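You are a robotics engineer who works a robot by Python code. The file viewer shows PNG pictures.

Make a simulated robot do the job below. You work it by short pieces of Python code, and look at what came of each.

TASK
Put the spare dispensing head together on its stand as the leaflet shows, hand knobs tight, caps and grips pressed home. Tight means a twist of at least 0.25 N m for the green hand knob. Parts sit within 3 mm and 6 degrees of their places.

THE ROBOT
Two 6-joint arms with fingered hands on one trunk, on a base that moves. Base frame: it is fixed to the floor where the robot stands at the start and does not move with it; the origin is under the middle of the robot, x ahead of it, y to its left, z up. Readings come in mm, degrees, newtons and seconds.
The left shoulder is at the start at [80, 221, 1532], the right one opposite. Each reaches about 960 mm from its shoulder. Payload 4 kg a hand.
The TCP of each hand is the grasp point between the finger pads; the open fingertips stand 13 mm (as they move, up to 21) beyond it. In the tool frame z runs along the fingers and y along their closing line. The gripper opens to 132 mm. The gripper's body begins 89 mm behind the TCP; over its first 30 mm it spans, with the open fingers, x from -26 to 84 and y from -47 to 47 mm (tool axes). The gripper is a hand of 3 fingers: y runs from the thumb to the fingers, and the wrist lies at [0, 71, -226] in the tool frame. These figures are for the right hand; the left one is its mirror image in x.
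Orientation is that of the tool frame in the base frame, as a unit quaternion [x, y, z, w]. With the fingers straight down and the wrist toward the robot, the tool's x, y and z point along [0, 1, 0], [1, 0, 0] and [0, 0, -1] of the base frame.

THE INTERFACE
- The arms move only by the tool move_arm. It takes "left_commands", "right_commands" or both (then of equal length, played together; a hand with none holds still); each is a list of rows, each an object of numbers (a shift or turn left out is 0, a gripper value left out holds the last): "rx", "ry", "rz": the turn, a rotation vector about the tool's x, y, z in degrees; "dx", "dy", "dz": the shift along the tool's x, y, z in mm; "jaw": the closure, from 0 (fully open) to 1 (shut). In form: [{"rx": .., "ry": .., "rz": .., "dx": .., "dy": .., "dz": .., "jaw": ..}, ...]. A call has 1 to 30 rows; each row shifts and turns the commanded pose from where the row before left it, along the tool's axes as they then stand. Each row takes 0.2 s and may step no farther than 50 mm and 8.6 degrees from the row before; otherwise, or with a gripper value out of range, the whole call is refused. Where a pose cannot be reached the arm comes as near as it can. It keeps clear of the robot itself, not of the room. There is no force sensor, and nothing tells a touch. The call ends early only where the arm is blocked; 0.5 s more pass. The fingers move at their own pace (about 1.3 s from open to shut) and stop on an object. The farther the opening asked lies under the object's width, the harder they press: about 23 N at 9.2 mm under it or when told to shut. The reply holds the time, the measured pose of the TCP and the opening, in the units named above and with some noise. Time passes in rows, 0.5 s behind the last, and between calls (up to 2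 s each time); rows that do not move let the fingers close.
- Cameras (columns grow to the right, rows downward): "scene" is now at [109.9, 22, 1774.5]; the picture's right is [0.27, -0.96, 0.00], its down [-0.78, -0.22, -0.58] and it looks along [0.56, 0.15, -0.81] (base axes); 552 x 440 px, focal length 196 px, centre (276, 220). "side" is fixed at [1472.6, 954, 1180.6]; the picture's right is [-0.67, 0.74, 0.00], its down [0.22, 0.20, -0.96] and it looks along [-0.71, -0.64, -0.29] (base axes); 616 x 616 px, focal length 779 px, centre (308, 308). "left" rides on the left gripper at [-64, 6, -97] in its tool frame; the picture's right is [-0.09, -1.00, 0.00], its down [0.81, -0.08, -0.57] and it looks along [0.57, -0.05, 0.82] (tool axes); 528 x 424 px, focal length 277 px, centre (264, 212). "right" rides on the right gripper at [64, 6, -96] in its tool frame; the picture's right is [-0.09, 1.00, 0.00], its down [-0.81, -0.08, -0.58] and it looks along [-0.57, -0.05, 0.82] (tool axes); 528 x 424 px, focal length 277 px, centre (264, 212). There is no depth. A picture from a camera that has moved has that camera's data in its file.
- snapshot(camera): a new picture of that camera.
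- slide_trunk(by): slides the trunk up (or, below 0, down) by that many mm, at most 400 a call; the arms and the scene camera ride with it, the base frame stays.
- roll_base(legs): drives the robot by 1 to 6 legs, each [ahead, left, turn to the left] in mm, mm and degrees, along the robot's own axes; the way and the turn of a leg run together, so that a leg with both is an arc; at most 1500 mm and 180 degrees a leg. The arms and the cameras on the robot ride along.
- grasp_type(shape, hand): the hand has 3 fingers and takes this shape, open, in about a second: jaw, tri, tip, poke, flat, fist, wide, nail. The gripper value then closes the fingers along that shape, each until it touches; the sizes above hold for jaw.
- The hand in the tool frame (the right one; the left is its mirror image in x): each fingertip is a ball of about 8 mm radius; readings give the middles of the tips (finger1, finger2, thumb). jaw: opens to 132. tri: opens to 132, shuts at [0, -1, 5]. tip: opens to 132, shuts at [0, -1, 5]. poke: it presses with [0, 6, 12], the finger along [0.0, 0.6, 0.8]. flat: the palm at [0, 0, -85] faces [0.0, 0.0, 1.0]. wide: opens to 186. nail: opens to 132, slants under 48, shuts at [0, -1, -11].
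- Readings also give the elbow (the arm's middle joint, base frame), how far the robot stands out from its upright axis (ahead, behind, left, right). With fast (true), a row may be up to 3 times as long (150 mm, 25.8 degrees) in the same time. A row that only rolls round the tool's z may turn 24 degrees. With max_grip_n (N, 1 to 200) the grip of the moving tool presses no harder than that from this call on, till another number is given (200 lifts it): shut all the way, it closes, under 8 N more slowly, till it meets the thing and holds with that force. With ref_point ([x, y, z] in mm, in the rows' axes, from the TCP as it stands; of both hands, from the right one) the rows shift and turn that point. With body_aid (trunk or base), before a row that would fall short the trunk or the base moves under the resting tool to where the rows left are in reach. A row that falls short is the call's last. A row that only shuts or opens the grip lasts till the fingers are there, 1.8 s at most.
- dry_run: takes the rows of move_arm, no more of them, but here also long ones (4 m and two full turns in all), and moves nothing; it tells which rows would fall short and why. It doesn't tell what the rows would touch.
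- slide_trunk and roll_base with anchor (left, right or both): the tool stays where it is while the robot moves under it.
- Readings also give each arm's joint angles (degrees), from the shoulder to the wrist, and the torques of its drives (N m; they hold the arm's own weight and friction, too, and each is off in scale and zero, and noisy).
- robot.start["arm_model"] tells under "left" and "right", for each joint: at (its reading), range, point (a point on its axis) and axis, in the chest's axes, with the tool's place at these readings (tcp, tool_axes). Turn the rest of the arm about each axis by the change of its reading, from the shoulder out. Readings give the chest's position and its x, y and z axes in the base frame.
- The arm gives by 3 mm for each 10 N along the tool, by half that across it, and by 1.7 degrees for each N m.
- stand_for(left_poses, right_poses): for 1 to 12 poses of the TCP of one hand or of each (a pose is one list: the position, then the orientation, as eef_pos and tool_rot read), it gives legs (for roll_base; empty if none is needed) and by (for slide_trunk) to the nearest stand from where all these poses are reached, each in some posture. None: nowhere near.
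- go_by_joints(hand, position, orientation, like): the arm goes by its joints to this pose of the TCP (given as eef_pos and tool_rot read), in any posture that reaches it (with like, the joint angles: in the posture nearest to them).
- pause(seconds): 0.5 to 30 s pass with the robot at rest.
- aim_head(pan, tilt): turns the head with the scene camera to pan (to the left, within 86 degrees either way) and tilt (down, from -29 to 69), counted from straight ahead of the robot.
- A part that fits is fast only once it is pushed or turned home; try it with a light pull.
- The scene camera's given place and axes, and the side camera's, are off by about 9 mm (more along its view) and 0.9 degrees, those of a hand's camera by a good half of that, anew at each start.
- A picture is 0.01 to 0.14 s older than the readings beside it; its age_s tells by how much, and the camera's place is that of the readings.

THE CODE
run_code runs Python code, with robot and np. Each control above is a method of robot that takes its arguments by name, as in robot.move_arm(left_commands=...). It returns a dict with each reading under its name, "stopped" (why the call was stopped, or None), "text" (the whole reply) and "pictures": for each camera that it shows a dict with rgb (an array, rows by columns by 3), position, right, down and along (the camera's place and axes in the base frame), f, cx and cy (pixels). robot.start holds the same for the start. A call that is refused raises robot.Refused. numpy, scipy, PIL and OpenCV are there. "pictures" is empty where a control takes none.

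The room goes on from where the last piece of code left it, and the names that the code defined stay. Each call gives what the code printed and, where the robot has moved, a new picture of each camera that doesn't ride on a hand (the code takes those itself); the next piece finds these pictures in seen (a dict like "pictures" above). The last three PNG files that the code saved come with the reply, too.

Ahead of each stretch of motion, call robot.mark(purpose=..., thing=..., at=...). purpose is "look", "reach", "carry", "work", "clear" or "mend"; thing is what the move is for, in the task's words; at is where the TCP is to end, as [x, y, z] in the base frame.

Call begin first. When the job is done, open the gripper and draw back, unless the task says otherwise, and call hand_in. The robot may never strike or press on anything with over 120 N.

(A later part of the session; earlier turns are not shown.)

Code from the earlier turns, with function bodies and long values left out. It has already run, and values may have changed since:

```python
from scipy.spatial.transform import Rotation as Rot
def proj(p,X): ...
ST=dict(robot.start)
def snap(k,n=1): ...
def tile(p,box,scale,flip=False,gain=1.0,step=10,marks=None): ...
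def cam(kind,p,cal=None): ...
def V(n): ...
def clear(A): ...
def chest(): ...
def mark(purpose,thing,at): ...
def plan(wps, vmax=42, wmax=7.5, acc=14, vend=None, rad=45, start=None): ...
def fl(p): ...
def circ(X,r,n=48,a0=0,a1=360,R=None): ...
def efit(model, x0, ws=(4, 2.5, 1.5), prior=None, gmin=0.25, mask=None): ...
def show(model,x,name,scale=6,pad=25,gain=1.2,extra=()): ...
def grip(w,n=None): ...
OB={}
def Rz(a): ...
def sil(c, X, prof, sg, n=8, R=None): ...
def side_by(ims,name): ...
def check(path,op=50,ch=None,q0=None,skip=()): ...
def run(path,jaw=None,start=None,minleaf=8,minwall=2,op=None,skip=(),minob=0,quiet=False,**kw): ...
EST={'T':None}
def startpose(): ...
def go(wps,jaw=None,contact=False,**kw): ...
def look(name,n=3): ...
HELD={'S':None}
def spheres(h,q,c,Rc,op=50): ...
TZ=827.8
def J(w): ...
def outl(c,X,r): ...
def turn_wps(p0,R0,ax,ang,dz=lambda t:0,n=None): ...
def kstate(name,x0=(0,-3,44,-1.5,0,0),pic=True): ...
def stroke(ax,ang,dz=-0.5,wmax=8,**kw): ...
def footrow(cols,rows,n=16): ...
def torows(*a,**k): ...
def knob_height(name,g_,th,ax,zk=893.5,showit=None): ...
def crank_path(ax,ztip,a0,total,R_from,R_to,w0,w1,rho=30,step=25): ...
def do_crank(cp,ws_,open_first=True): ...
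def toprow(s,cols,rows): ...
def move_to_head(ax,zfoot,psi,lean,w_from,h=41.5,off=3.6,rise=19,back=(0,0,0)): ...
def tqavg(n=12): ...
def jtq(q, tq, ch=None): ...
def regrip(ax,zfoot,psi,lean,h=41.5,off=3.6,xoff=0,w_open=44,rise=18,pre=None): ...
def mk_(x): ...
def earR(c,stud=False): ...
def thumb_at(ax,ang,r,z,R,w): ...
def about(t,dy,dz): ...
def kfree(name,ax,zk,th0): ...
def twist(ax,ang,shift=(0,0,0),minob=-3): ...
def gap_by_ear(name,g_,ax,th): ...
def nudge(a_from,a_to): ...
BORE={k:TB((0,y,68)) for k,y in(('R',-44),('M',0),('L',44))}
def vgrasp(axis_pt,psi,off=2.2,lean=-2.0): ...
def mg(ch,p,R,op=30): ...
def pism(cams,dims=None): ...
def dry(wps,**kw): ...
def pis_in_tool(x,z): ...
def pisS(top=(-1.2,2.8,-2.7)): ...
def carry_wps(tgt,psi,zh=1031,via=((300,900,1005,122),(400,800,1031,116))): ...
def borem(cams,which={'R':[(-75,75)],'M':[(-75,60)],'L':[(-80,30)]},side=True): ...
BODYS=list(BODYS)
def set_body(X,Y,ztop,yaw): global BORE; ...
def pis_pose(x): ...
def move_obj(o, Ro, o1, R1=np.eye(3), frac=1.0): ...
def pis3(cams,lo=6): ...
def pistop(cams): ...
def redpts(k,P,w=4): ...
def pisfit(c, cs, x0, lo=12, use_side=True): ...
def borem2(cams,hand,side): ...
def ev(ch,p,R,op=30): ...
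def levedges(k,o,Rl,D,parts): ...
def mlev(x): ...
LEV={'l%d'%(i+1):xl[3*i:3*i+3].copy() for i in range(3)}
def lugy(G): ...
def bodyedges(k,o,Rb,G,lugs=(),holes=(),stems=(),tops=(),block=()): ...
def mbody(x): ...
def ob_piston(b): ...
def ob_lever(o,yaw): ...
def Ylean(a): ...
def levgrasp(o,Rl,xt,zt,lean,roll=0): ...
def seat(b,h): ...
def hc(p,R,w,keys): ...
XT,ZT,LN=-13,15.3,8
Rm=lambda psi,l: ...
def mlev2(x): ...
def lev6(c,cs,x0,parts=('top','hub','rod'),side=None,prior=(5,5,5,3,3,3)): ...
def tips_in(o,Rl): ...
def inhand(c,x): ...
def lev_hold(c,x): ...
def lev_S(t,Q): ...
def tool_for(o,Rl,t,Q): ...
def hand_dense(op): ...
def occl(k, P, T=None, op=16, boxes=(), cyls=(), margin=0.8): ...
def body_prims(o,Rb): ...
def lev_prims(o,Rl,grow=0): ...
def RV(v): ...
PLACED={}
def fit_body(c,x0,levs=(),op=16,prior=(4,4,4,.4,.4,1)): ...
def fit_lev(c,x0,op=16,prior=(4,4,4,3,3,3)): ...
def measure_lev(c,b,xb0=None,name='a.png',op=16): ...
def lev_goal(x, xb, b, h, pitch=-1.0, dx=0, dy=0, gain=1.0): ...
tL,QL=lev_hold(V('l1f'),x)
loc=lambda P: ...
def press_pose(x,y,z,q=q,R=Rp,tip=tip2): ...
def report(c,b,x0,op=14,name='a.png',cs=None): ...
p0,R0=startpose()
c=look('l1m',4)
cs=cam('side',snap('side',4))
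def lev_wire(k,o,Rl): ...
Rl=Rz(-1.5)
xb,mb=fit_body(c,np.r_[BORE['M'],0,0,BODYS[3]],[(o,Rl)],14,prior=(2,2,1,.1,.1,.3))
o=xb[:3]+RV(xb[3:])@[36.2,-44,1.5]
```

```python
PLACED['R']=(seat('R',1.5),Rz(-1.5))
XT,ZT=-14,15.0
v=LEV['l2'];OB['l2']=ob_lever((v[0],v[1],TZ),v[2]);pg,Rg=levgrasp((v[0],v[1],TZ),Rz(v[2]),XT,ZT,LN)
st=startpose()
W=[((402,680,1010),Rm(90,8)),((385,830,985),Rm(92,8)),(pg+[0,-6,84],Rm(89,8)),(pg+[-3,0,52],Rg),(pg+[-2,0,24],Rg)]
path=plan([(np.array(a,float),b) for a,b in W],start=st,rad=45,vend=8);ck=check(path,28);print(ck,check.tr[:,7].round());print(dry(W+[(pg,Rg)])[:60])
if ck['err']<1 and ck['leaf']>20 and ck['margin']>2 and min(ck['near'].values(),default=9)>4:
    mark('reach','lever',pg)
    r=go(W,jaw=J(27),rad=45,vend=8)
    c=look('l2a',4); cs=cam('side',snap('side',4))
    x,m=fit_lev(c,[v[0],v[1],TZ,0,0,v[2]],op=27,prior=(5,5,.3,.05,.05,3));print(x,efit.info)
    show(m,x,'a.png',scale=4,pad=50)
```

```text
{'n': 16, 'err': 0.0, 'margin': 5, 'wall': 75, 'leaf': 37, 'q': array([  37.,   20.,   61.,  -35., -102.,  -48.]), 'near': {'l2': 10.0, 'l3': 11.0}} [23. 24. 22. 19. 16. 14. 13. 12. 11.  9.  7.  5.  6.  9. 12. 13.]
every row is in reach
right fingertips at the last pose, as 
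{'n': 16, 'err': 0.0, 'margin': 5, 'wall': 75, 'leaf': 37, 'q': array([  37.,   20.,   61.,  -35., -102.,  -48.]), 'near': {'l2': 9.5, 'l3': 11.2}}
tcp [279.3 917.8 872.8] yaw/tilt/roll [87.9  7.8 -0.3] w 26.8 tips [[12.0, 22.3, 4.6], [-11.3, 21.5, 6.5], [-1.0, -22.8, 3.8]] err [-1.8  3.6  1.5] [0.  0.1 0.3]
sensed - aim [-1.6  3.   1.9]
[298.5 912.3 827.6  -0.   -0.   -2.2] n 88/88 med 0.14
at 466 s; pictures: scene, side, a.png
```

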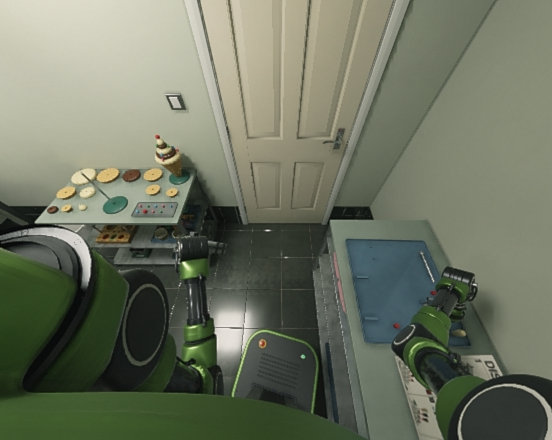

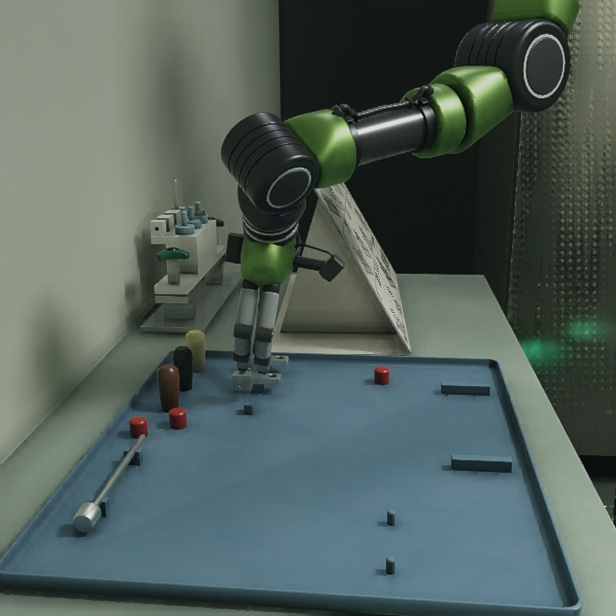

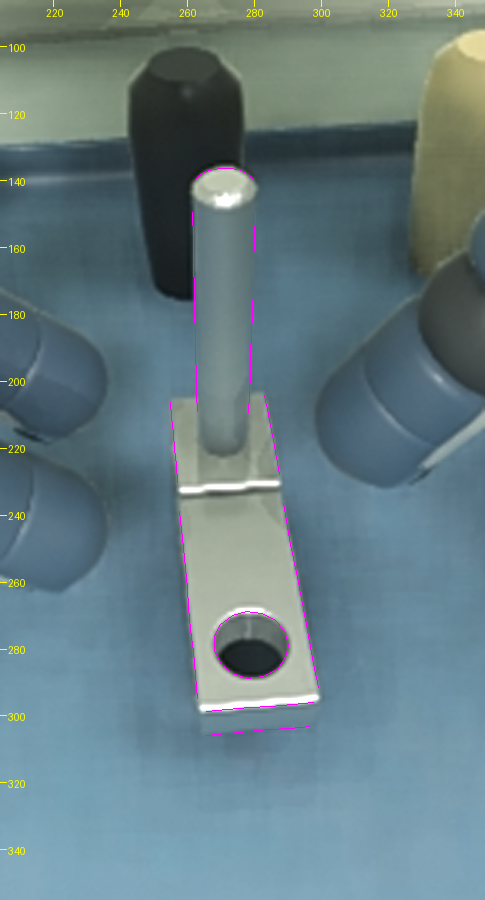

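```python
def pick_lever(k,x,tag,goal):
    global c,cs,tL,QL
    LEV[k]=np.array([x[0],x[1],x[5]]);v=LEV[k];OB[k]=ob_lever((v[0],v[1],TZ),v[2])
    pg,Rg=levgrasp((v[0],v[1],TZ),Rz(v[2]),XT,ZT,LN)
    go([(pg+[-1,0,12],Rg),(pg,Rg)],vmax=10,acc=6,vend=4,rad=6,skip=(k,),minleaf=5)
    c=look(tag+'b',4)
    x,m=fit_lev(c,[v[0],v[1],TZ,0,0,v[2]],op=27,prior=(5,5,3,.05,.05,3));t=tips_in(x[:3],Rz(x[5]));print(x,efit.info);print(t)
    show(m,x,'a.png',scale=4,pad=50)
    zm=t[:,2].mean();ym=(t[:2,1].mean()+t[2,1])/2
    if not(12.8<zm<16 and abs(ym)<1.6 and abs(t[2,0]-XT)<2.5):print('NOT CLOSED');return None
    grip(11.5,9)
    p,R=startpose();OB.pop(k,None)
    mark('carry','lever',goal)
    go([(p+[-1,0,24],R)],vmax=12,acc=6,minleaf=5)
    c=look(tag+'d',4)
    x,m=fit_lev(c,np.r_[x[:3]+[-1,0.5,24],-2.8,0,v[2]],op=15);print(x,efit.info,inhand(c,x))
    show(m,x,'b.png',scale=4,pad=50);tL,QL=lev_hold(c,x);HELD['S']=lev_S(tL,QL);return x
xh=pick_lever('l2',x,'l2',(452,552,996))
```

```text
{'n': 4, 'err': 0.0, 'margin': 14, 'wall': 197, 'leaf': 69, 'q': array([ 37.,  22.,  54., -35., -98., -45.]), 'near': {'floor': 5.1, 'l3': 3.7}}
tcp [281.7 911.8 846.9] yaw/tilt/roll [87.9  7.8 -0.3] w 26.8 tips [[12.0, 22.3, 4.6], [-11.3, 21.5, 6.5], [-1.0, -22.8, 3.8]] err [-2.1 -1.1 -0.4] [0.  0.1 0.2]
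sensed - aim [-2.  -0.8  0.4]
[298.  913.3 828.8  -0.   -1.4  -2.1] n 88/88 med 0.11
[[-26.5  20.8  12.6]
 [ -3.2  20.   13.9]
 [-13.8 -24.3  15.1]]
NOT CLOSED
at 467 s; pictures: scene, side, a.png
```

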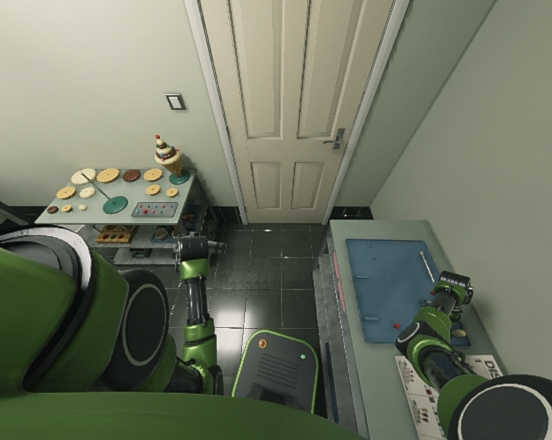

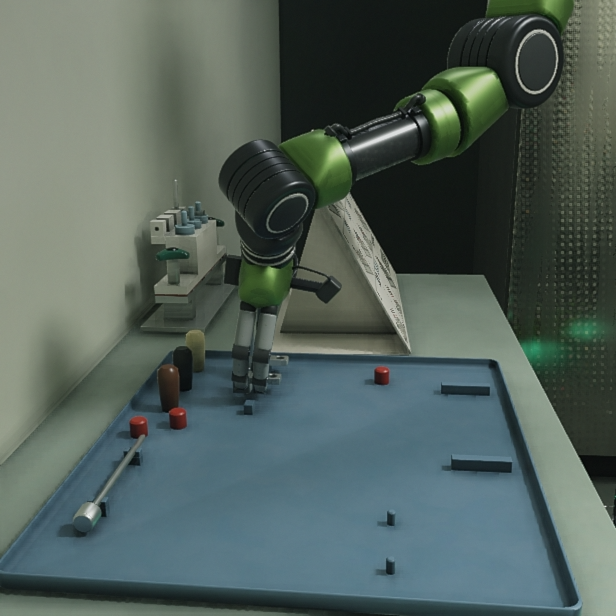

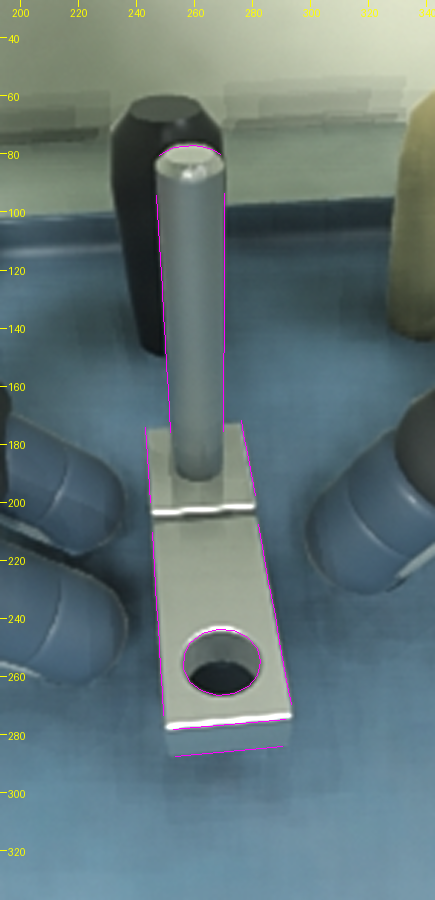

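```python
def close_lever(k,x,tag,goal,d=None):
    global c,tL,QL
    v=LEV[k]
    if d is not None:
        p,R=startpose();go([(p+d,R)],jaw=J(21),vmax=4,acc=4,skip=(k,),minleaf=5)
    grip(11.5,9)
    p,R=startpose();OB.pop(k,None)
    mark('carry','lever',goal)
    go([(p+[-1,0,24],R)],vmax=12,acc=6,minleaf=5)
    c=look(tag+'d',4);p0,R0=c['tool']
    x,m=fit_lev(c,np.r_[p0+R0@[-11.5,0.4,19],-2.5,0,v[2]],op=15);print(x,efit.info,inhand(c,x))
    show(m,x,'b.png',scale=4,pad=50);tL,QL=lev_hold(c,x);HELD['S']=lev_S(tL,QL);return x
xh=close_lever('l2',x,'l2',(452,552,996),d=np.array([0.5,1.3,0]))
```

```text
{'n': 1, 'err': 0.0, 'margin': 17, 'wall': 198, 'leaf': 71, 'q': array([ 37.,  22.,  54., -35., -98., -45.]), 'near': {'floor': 5.4, 'l3': 5.0}}
tcp [282.9 914.3 847.8] yaw/tilt/roll [87.9  7.8 -0.3] w 21.7 tips [[12.1, 17.7, 4.5], [-11.7, 16.5, 4.4], [-0.9, -18.4, 3.7]] err [-0.3  0.6  0.3] [0. 0. 0.]
sensed - aim [-0.1  0.4  0.1]
grip: tcp [284.4 913.2 847.7] yaw/tilt/roll [87.9  7.8 -0.3] w 14.3 tips [[12.1, 15.0, 4.5], [-11.8, 14.0, 5.2], [-0.1, -13.7, 3.5]] None
{'n': 4, 'err': 0.0, 'margin': 13, 'wall': 198, 'leaf': 73, 'q': array([  37.,   20.,   61.,  -35., -102.,  -48.]), 'near': {'floor': 9.7, 'l3': 6.1}}
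tcp [282.9 914.9 872. ] yaw/tilt/roll [87.9  7.8 -0.3] w 14.3 tips [[12.4, 13.8, 5.3], [-11.8, 14.0, 5.2], [0.5, -15.1, 4.4]] err [0.8 1.  0.4] [0. 0. 0.]
sensed - aim [ 0.3  0.1 -0. ]
[296.9 913.4 852.7  -1.   -1.3  -2.7] n 88/88 med 0.18 (array([-11.9,  -0.1,  20.7]), array([-1. , -1.5, -0.7]))
at 470 s; pictures: scene, side, b.png
```

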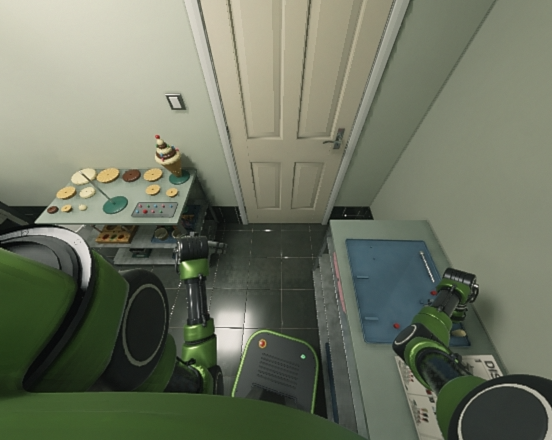

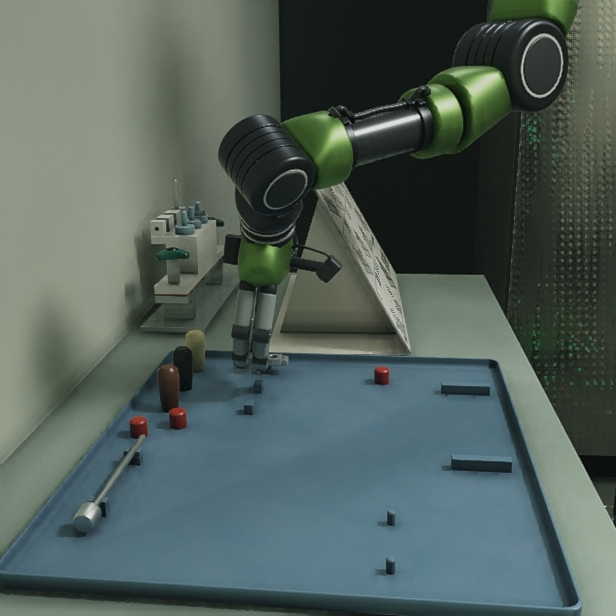

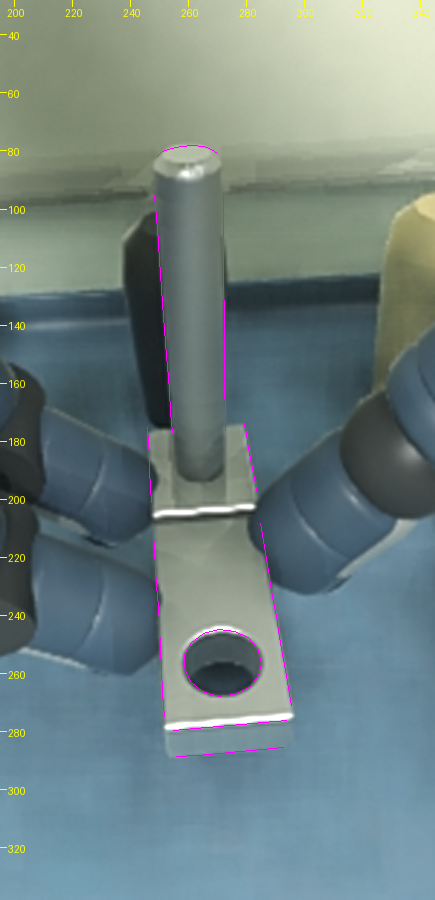

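```python
def carry_lever(b,first,tag):
    global c,cs
    Rs=Rz(-1.5)@Ylean(1.5)
    ph,Rh=tool_for(seat(b,33.5)+[-0.5,1.0,0],Rs,tL,QL);st=startpose()
    W=first+[((420,770,1012),Rm(93,9)),(ph+[-3,40,14],Rh),(ph,Rh)]
    path=plan([(np.array(a,float),b_) for a,b_ in W],start=st,rad=35,vend=6,vmax=38,acc=11);ck=check(path,16);print(ck);t=dry(W);print(t[:40])
    assert t.startswith('every') and ck['leaf']>5 and all(v>2.5 for v in ck['near'].values())
    go(W,rad=35,vend=6,vmax=38,acc=11,minleaf=5)
    c=look(tag+'e',4); cs=cam('side',snap('side',4))
    return measure_lev(c,b,op=15)
st=startpose()
x,xb=carry_lever('M',[(st[0]+[-3,0,56],st[1]),((345,865,968),Rm(95,8))],'l2')
```

```text
{'n': 18, 'err': 0.0, 'margin': 5, 'wall': 25, 'leaf': 41, 'q': array([ 81.,  29.,  68., -38., -86., -94.]), 'near': {'body': 11.2, 'pM': 3.6, 'lvR': 5.4}}
every row is in reach
right fingertips a
{'n': 18, 'err': 0.0, 'margin': 5, 'wall': 25, 'leaf': 41, 'q': array([ 81.,  29.,  68., -38., -86., -94.]), 'near': {'body': 11.2, 'pM': 3.6, 'lvR': 5.5}}
tcp [ 450.3  550.3 1000.4] yaw/tilt/roll [89.   8.2  0.9] w 14.3 tips [[12.4, 13.8, 5.3], [-11.8, 14.0, 5.2], [0.5, -15.1, 4.4]] err [-0.6 -2.6 -0.3] [ 0.  -0.2 -0.2]
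sensed - aim [-1.  -2.8 -1. ]
lever [464.5 550.8 980.7  -0.1  -0.2  -1.7] n 84/88 med 0.22 in hand [-11.4  -0.1  21.2] [-1.1 -0.  -0.7]
body [431.3 553.6 948.5  -0.4  -0.1  -1.7] n 253/496 med 0.25
hole underside [-3.1 -2.1 42.8] hub front/back bottom [23.7 -2.1 32.1] [43.1 -2.1 32.1] angles [ 0.3 -0.1  0. ]
at 474 s; pictures: scene, side, a.png
```

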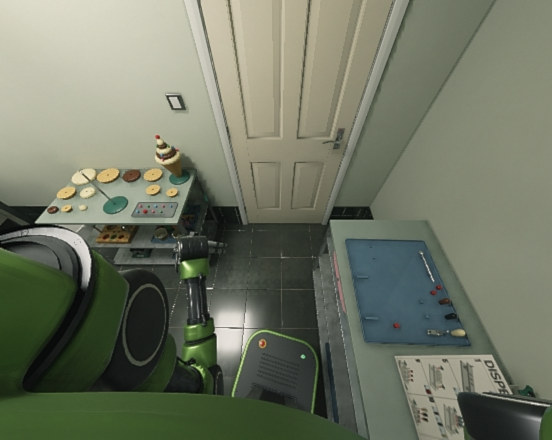

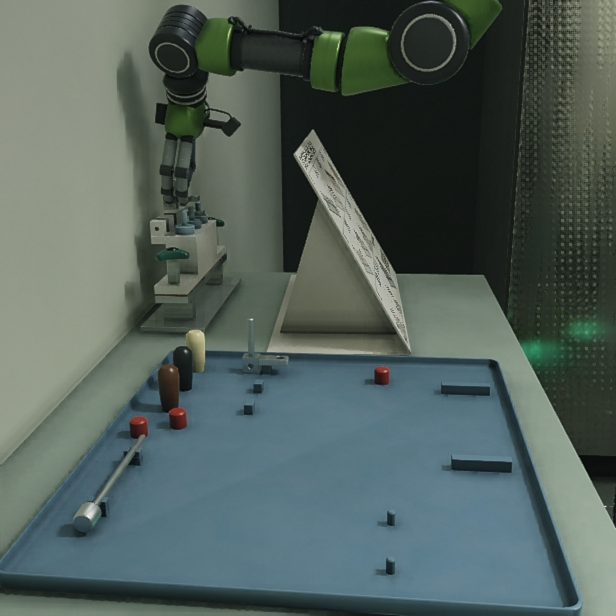

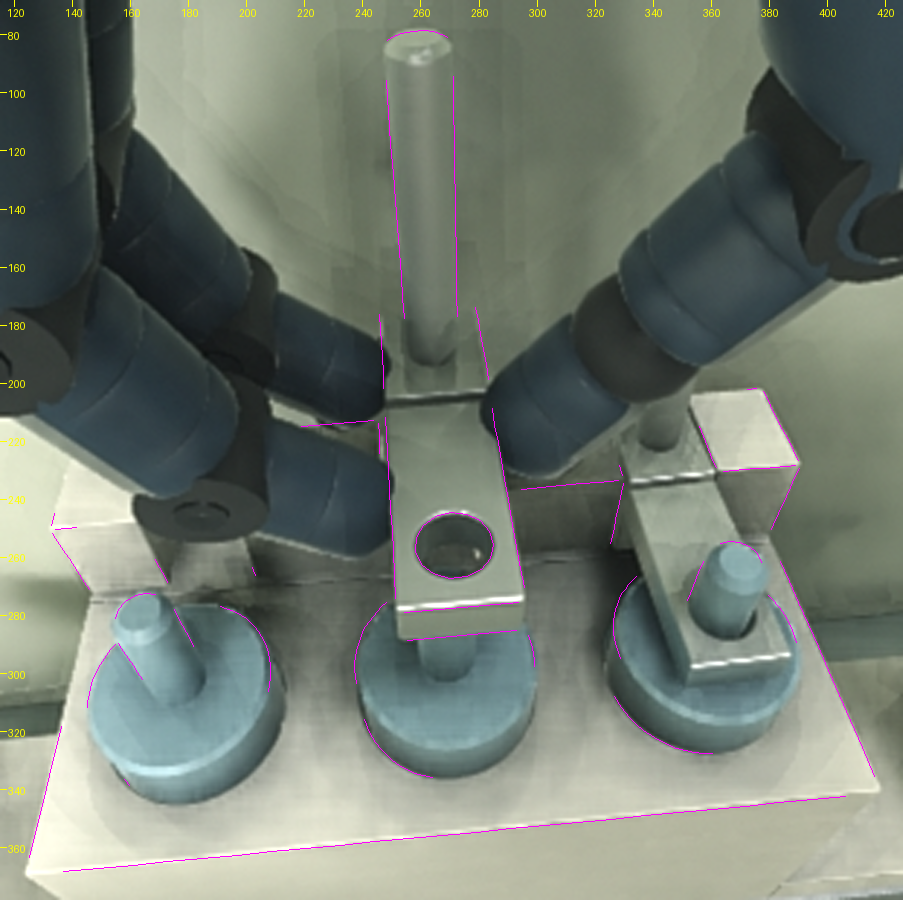

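```python
tL,QL=lev_hold(c,x)
p,R=lev_goal(x,xb,'M',37.8,pitch=-1.0,gain=0.88)
r=go([(p,R)],vmax=5,acc=4,skip=('body','pM'))
c=look('l2f',4); cs=cam('side',snap('side',6))
x,xb=measure_lev(c,'M',xb,op=15)
def side_check(x,xb,b,name='b.png'):
    # lever and stem drawn into the side picture, placed by their offset as the hand camera gives it
    j={'R':-1,'M':0,'L':1}[b];ob,Rb=xb[:3],RV(xb[3:6]);o0=np.array([430.2,553,949.2]);R0_=Rz(-1.5)
    o=o0+R0_@Rb.T@(x[:3]-ob);Rl=R0_@Rb.T@RV(x[3:6]);T=lambda P:np.asarray(P,float)@Rl.T+o;q=o0+R0_@[0,44*j,0]
    L=[T([(-30,8,17.9),(-45.6,8,17.9),(-45.6,8,10.8),(-30,8,10.8)]),T([(-45.6,8,17.9),(-45.6,-8,17.9),(-45.6,-8,10.8)]),T([(9.7,8,8),(9.7,8,0),(-9.7,8,0),(-9.7,8,8)])]+[sil(cs,q,((14,4.45),(33,4.45)),s) for s in(-1,1)]
    side_by([tile(cs,(150,180,215,240),13,gain=1.4),tile(cs,(150,180,215,240),13,gain=1.4,marks=[proj(cs,P) for P in L])],name)
side_check(x,xb,'M')
```

```text
{'n': 2, 'err': 0.0, 'margin': 26, 'wall': 25, 'leaf': 67, 'q': array([ 81.,  29.,  68., -39., -85., -93.]), 'near': {'pL': 9.3, 'lvR': 2.6}}
tcp [452.7 552.3 995.5] yaw/tilt/roll [89.   8.9  0.7] w 14.3 tips [[12.4, 13.8, 5.3], [-11.8, 14.0, 5.2], [0.5, -15.1, 4.4]] err [-0.1 -0.3  0.2] [0.2 0.1 0. ]
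sensed - aim [-0.3 -0.5  0. ]
lever [467.1 552.3 976.2  -0.2  -1.   -1.7] n 85/88 med 0.15 in hand [-11.4  -0.   21.2] [-1.1  0.  -0.7]
body [430.8 553.1 948.8   0.   -0.1  -1.5] n 307/496 med 0.29
hole underside [-0.2  0.3 37.6] hub front/back bottom [26.7  0.2 27.2] [46.1  0.1 27.5] angles [-0.3 -0.8 -0.2]
at 475 s; pictures: scene, side, a.png, b.png
```

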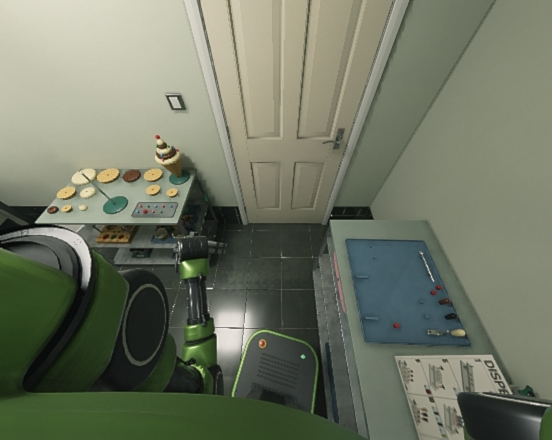

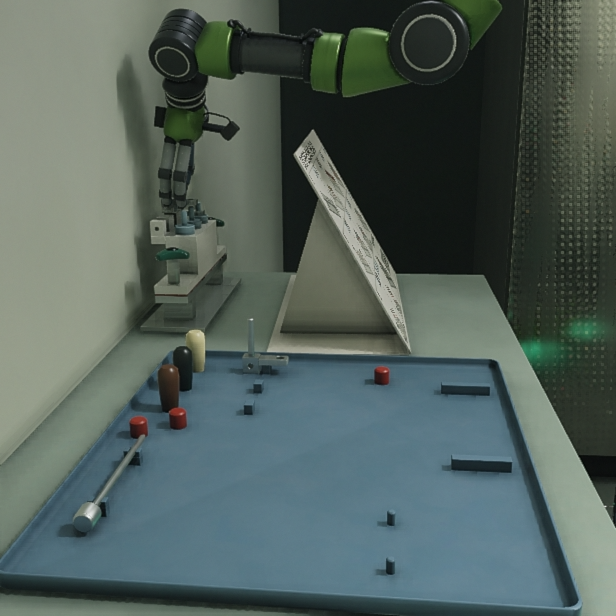

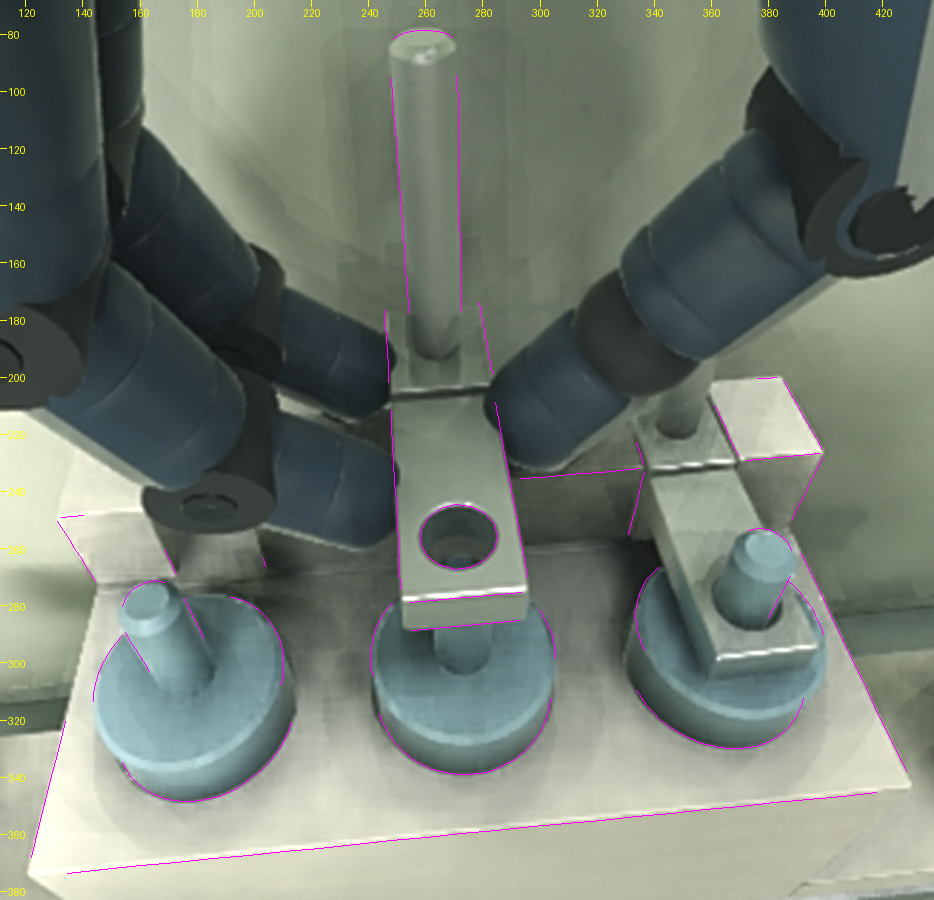

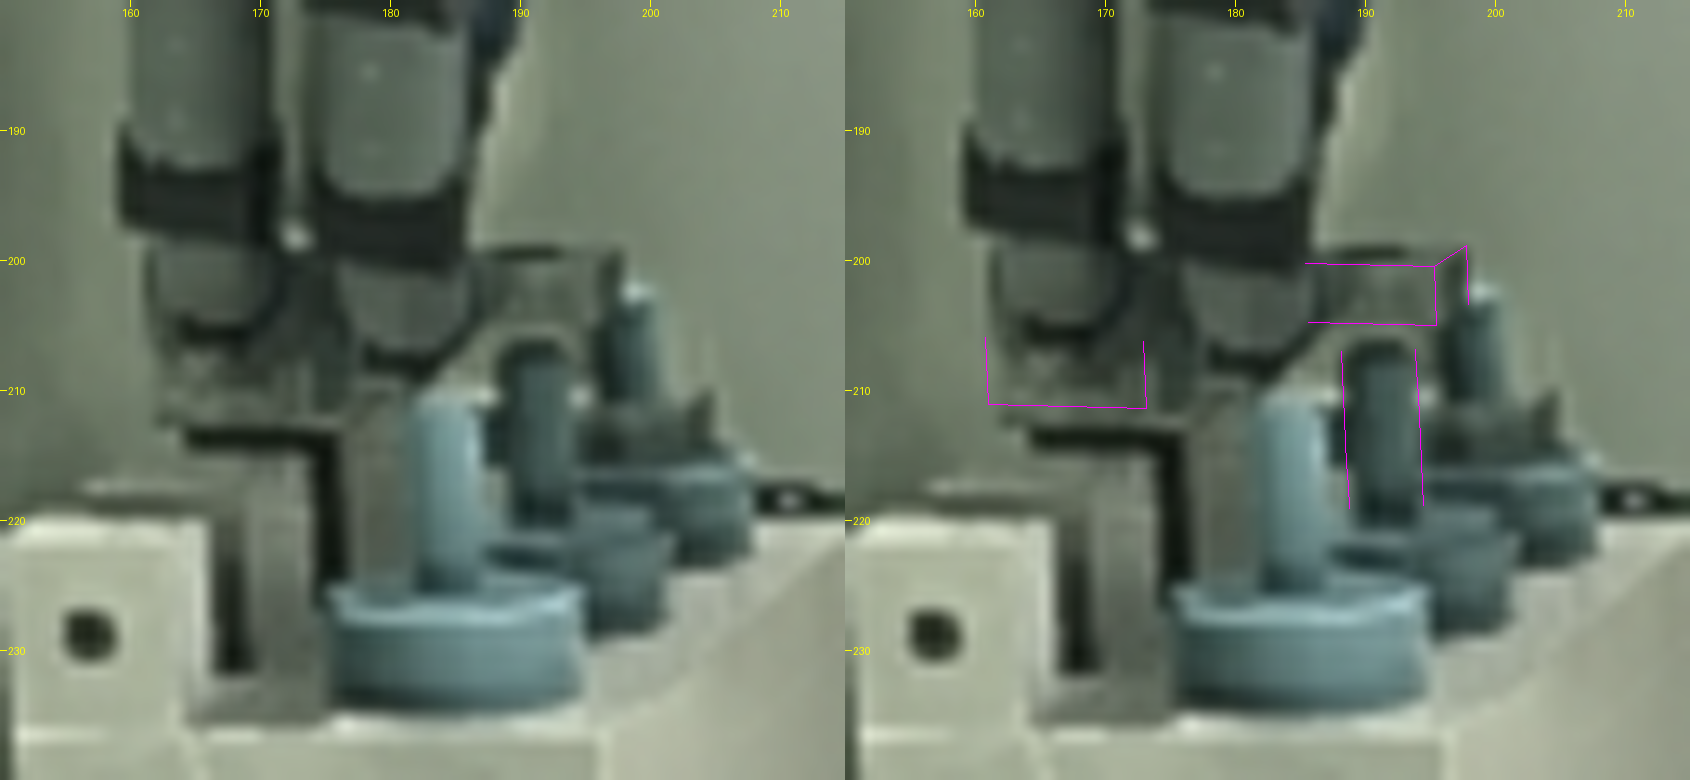

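```python
def set_lever(b,x,xb,tag,depth=None):
    global c,cs
    o,Rl=x[:3],RV(x[3:6]);h=(RV(xb[3:6]).T@(o+Rl@[-36.4,0,10.8]-xb[:3]))[2];dz=h-26.8 if depth is None else depth
    p0,R0=startpose();mark('work','lever',p0+[0,0,-dz])
    path=[(p0+[0,0,-dz*f],R0) for f in(0.25,0.55,0.85,1,1,1)]
    HELD['S']=None
    run(path,[None]*5+[J(18.5)],start=(p0,R0),skip=('body','p'+b),minob=-3,op=16)
    EST['T']=None
    c=look(tag+'g',4); cs=cam('side',snap('side',4));print(ST['right_joint torques'])
    side_by([tile(fl(c),(200,70,340,340),3.4,gain=1.4),tile(cs,(145,175,215,245),13,gain=1.4)],'b.png')
set_lever('M',x,xb,'l2')
```

```text
{'n': 6, 'err': 0.0, 'margin': 26, 'wall': 25, 'leaf': 63, 'q': array([ 81.,  29.,  66., -39., -84., -92.]), 'near': {'pL': 1.6, 'lvR': 2.4}}
tcp [452.7 553.  985.1] yaw/tilt/roll [89.   8.9  0.7] w 19.2 tips [[11.8, 17.2, 5.6], [-11.9, 17.2, 4.6], [0.5, -18.9, 4.2]] err [0.  0.7 0.5] [0.1 0.1 0. ]
[-0.29, 19.86, -0.29, 7.19, -0.42, 0.21, 0.16]
at 477 s; pictures: scene, side, b.png
```

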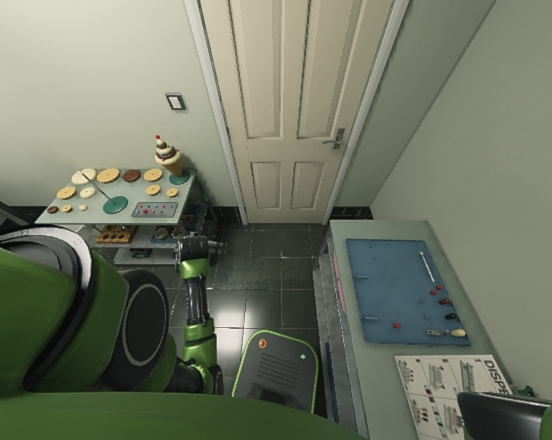

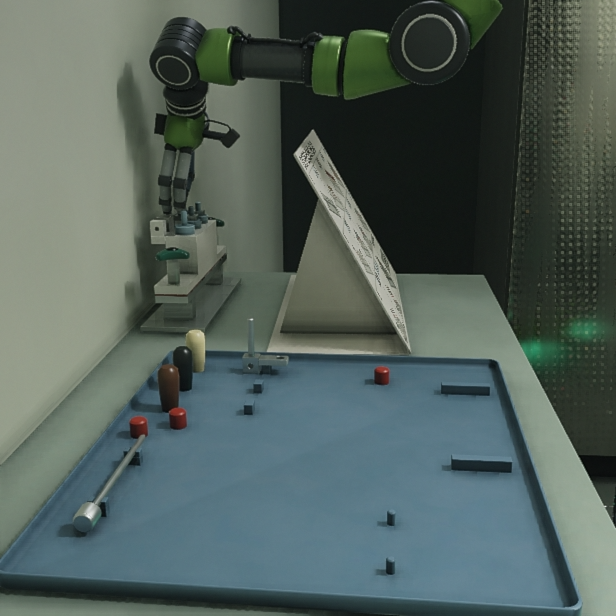

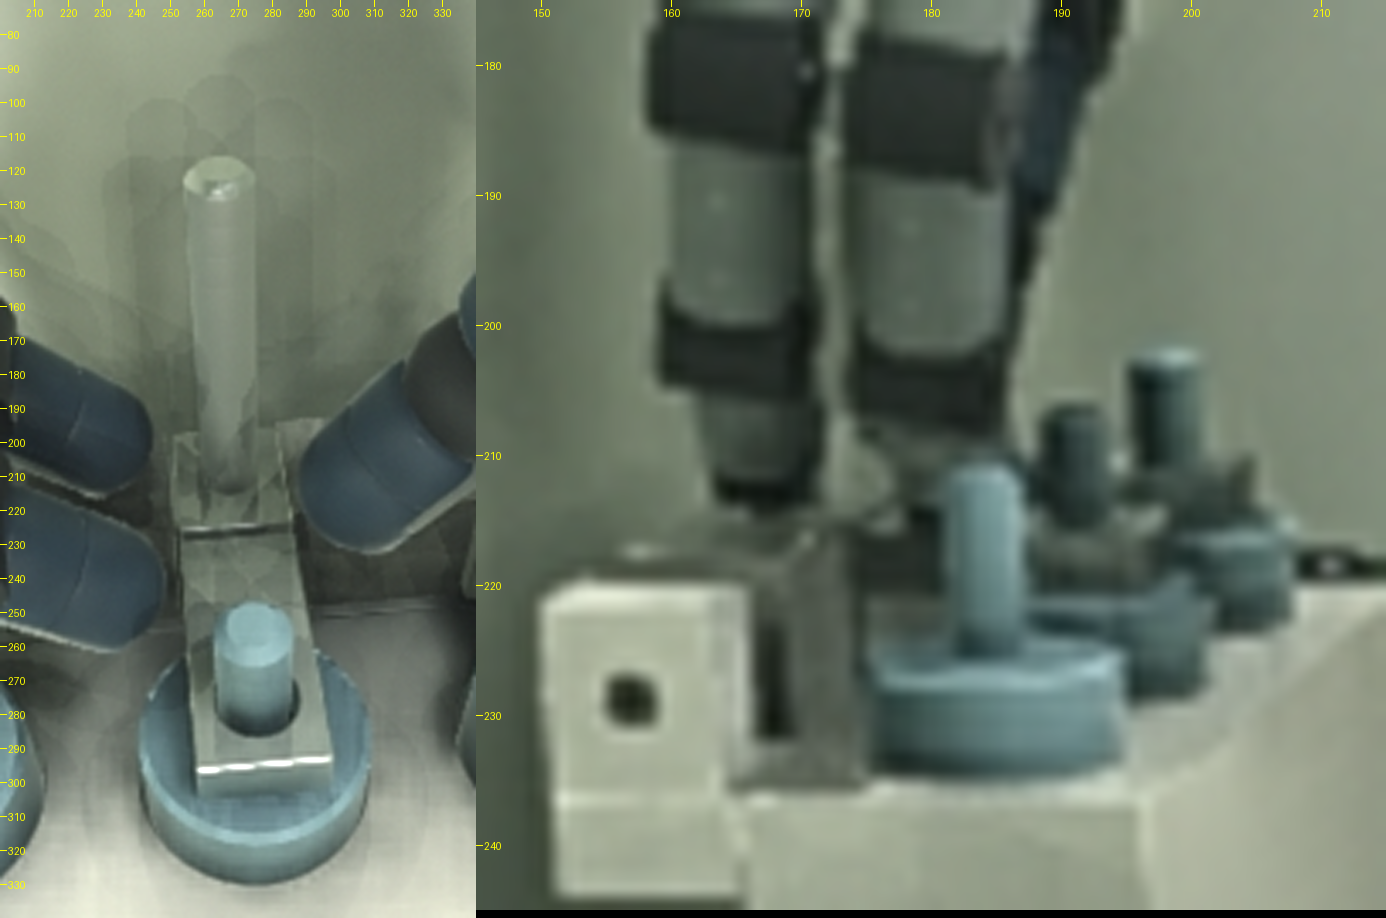

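```python
def seated_view(c,b,op,name='a.png'):
    j={'R':-1,'M':0,'L':1}[b];o=seat(b,1.5);Rl=Rz(-1.5)
    xb,mb=fit_body(c,np.r_[BORE['M'],0,0,BODYS[3]],[(o,Rl)],op,prior=(2,2,1,.1,.1,.3));print(xb,efit.info)
    o=xb[:3]+RV(xb[3:])@[36.2,44*j,1.5];show(lambda y:lev_wire(c,o,Rl),0,name,scale=6,pad=22,gain=1.4)
    x,m=fit_lev(c,np.r_[o,0,0,-1.5],op,prior=(1,1,2,1,1,1));print('lever - seat',x[:3]-o,x[3:],efit.info)
seated_view(c,'M',19)
PLACED['M']=(seat('M',1.5),Rz(-1.5));OB['lvM']=ob_lever(seat('M',1.5),-1.5)
v=LEV['l3']+[1,0.3,0];LEV['l3']=v;OB['l3']=ob_lever((v[0],v[1],TZ),v[2]);pg,Rg=levgrasp((v[0],v[1],TZ),Rz(v[2]),XT,ZT,LN)
st=startpose()
W=[(st[0]+[-5,0,22],st[1]),(st[0]+[-42,4,27],st[1]),((402,700,1008),Rm(90,8)),((385,850,975),Rm(90,8)),(pg+[6,10,84],Rm(88,8)),(pg+[-3,3,52],Rg),(pg+[-2,1,24],Rg)]
path=plan([(np.array(a,float),b) for a,b in W],start=st,rad=45,vend=8);ck=check(path,22);print(ck,check.tr[:,7].round());print(dry(W+[(pg,Rg)])[:60])
ch=chest();print([round(clear(spheres('right',t[:6],*ch,22))[1]) for t in check.tr])
```

```text
[430.3 552.9 948.8  -0.1   0.2  -1.6] n 322/496 med 0.32
lever - seat [-0.5 -0.4  1.1] [-0.2  0.3 -1.7] n 88/88 med 0.18
{'n': 16, 'err': 0.0, 'margin': 7, 'wall': 29, 'leaf': 18, 'q': array([  43.,   13.,   71.,  -37., -101.,  -54.]), 'near': {'l3': 8.2, 'pM': 10.7, 'pL': 10.4, 'lvR': 6.4, 'lvM': 8.1}} [26. 26. 23. 20. 17. 15. 13. 12. 11. 10.  8.  7.  8. 10. 13. 14.]
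every row is in reach
right fingertips at the last pose, as 
[68, 72, 55, 53, 51, 48, 43, 39, 51, 64, 59, 46, 36, 24, 20, 18]
at 477 s; pictures: scene, side, a.png
```

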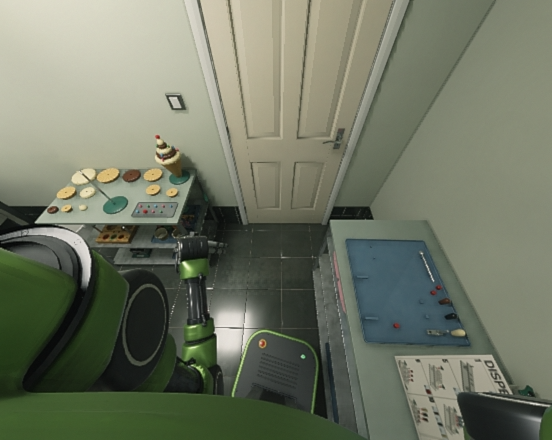

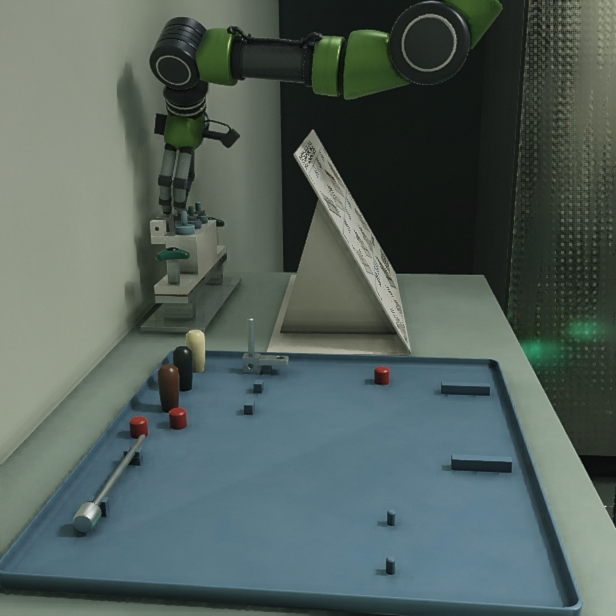

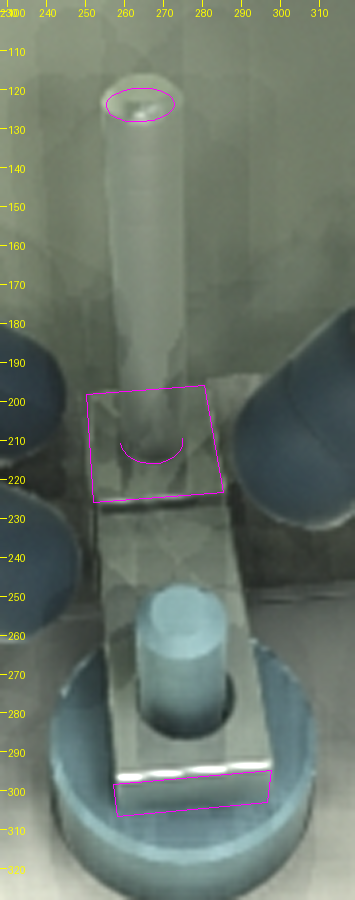

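```python
mark('reach','lever',pg)
r=go(W,jaw=lambda n:[J(19)]*4+[J(26)]*(n-4),rad=45,vend=8,op=22)
c=look('l3a',4); cs=cam('side',snap('side',4))
x,m=fit_lev(c,[v[0],v[1],TZ,0,0,v[2]],op=26,prior=(5,5,.3,.05,.05,3));print(x,efit.info)
show(m,x,'a.png',scale=4,pad=50)
pg,Rg=levgrasp((x[0],x[1],TZ),Rz(x[5]),XT,ZT,LN);print(hc(pg,Rg,26,('rim','gCr')))
```

```text
{'n': 16, 'err': 0.0, 'margin': 7, 'wall': 29, 'leaf': 18, 'q': array([  43.,   13.,   71.,  -37., -101.,  -54.]), 'near': {'l3': 8.2, 'pM': 10.7, 'pL': 10.4, 'lvR': 6.4, 'lvM': 8.1}}
tcp [278.2 855.3 871.1] yaw/tilt/roll [88.   8.4 -0.1] w 27.2 tips [[12.2, 21.1, 4.9], [-11.9, 21.3, 5.3], [-0.4, -22.4, 3.6]] err [-0.7  0.9 -0.2] [ 0.2 -0.4  0.2]
sensed - aim [-1.1  0.7 -0.4]
[295.1 852.6 827.5   0.   -0.   -2.1] n 88/88 med 0.14
(np.float64(7.9), 'rim', 200, 12)
at 480 s; pictures: scene, side, a.png
```

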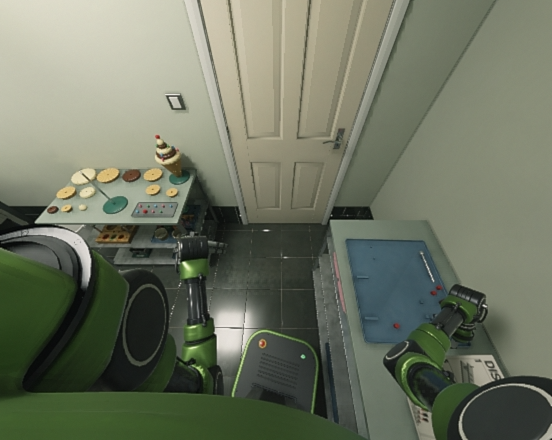

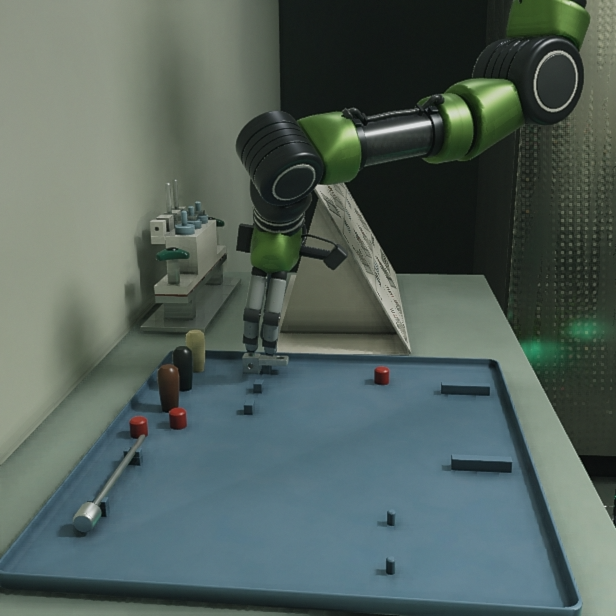

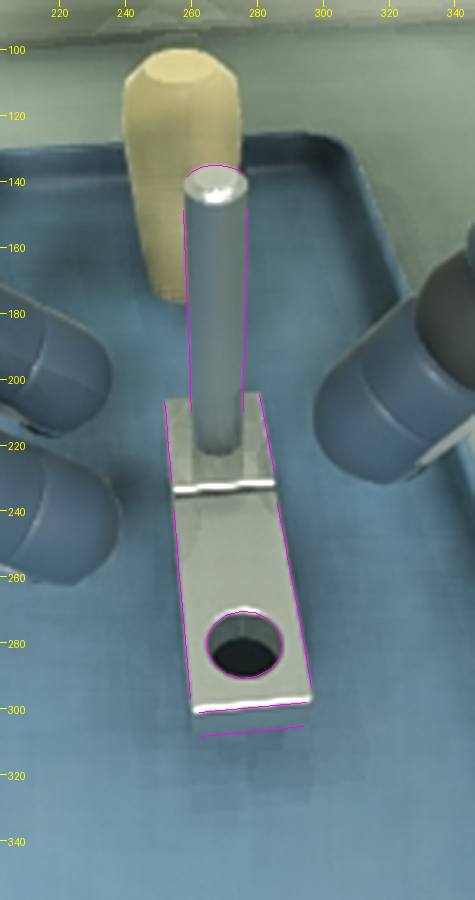

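```python
x[1]+=0.5
xh=pick_lever('l3',x,'l3',(453,597,996))
```

```text
{'n': 4, 'err': 0.0, 'margin': 15, 'wall': 200, 'leaf': 12, 'q': array([ 43.,  15.,  64., -37., -97., -51.]), 'near': {'floor': 5.1, 'rim': 7.8}}
tcp [281.5 854.2 845.9] yaw/tilt/roll [87.8  7.7 -0.8] w 27.2 tips [[12.2, 21.1, 4.9], [-11.9, 21.3, 5.3], [-0.4, -22.4, 3.6]] err [ 1.   0.6 -1.4] [-0.5  0.3 -0.1]
sensed - aim [ 0.8  0.3 -0.7]
[294.5 853.4 828.3   0.2  -0.   -2.1] n 88/88 med 0.13
[[-25.   21.   11.9]
 [ -1.   21.2  14.8]
 [-12.6 -22.5  15.1]]
grip: tcp [281.7 854.2 845.6] yaw/tilt/roll [88.   7.9 -0.6] w 14.3 tips [[12.2, 14.1, 5.2], [-11.8, 14.0, 4.6], [0.6, -15.7, 4.1]] None
{'n': 4, 'err': 0.0, 'margin': 14, 'wall': 199, 'leaf': 16, 'q': array([  43.,   14.,   70.,  -37., -101.,  -54.]), 'near': {'floor': 8.8}}
tcp [280.2 853.  870.6] yaw/tilt/roll [88.1  7.8 -0.8] w 13.3 tips [[12.2, 14.1, 5.2], [-11.8, 14.0, 4.6], [0.6, -15.7, 4.1]] err [ 0.2 -0.8 -0.2] [-0.2  0.   0.2]
sensed - aim [-0.2 -0.8 -0.5]
[293.6 852.5 852.   -2.3  -0.3  -2.3] n 87/88 med 0.18 (array([-11.1,  -0.2,  20.2]), array([-1.9, -0.5, -0.3]))
at 484 s; pictures: scene, side, a.png, b.png
```

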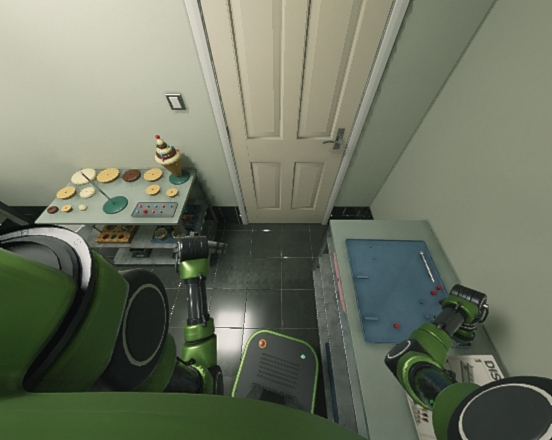

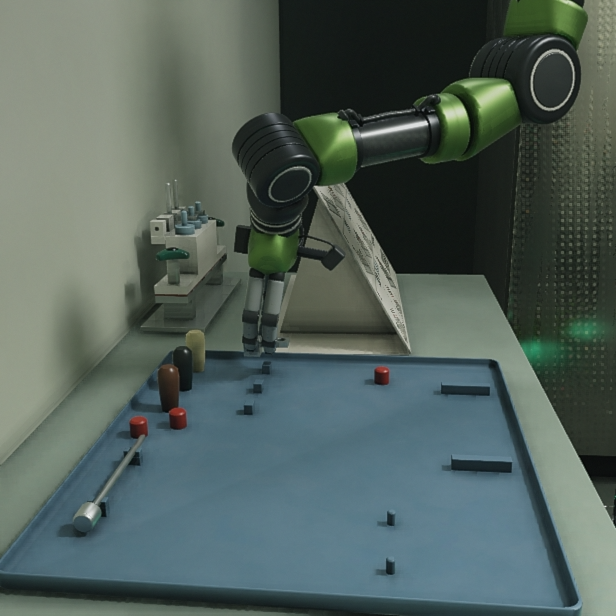

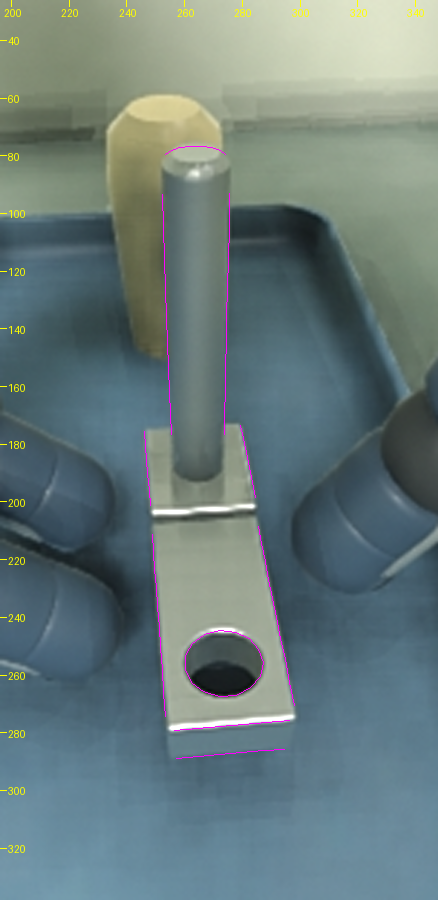

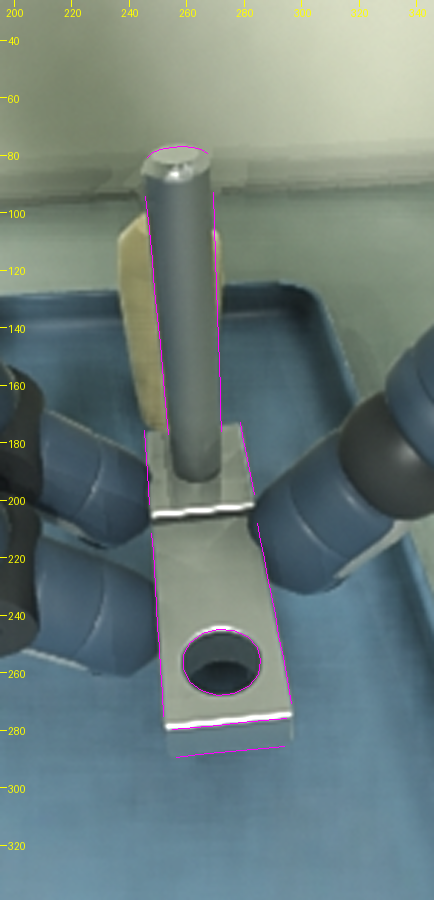

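```python
st=startpose()
x,xb=carry_lever('L',[(st[0]+[12,6,58],st[1]),((385,848,975),Rm(92,8))],'l3')
```

```text
{'n': 16, 'err': 0.0, 'margin': 8, 'wall': 26, 'leaf': 23, 'q': array([ 77.,  29.,  69., -38., -89., -90.]), 'near': {'body': 11.2, 'pL': 3.6, 'lvM': 4.8}}
every row is in reach
right fingertips a
{'n': 16, 'err': 0.0, 'margin': 8, 'wall': 26, 'leaf': 24, 'q': array([ 77.,  29.,  69., -38., -89., -90.]), 'near': {'body': 11.2, 'pL': 3.6, 'lvM': 4.9}}
tcp [ 451.1  596.6 1000.5] yaw/tilt/roll [88.7  9.1  1.7] w 14.2 tips [[12.2, 14.1, 5.2], [-11.8, 14.0, 4.6], [0.6, -15.7, 4.1]] err [-1.6 -0.2  0.4] [ 0.1 -0.1 -0.1]
sensed - aim [-0.7  0.1 -0. ]
lever [466.3 597.1 981.8   1.9  -1.3  -1.1] n 86/88 med 0.15 in hand [-11.   -0.   20.2] [-0.  -0.2  0.2]
body [429.8 553.4 949.   -0.1   0.3  -1.4] n 315/496 med 0.24
hole underside [-1.4  0.  42.9] hub front/back bottom [25.6  0.5 32.9] [44.9  0.6 33.4] angles [ 2.  -1.6  0.3]
at 487 s; pictures: scene, side, a.png
```

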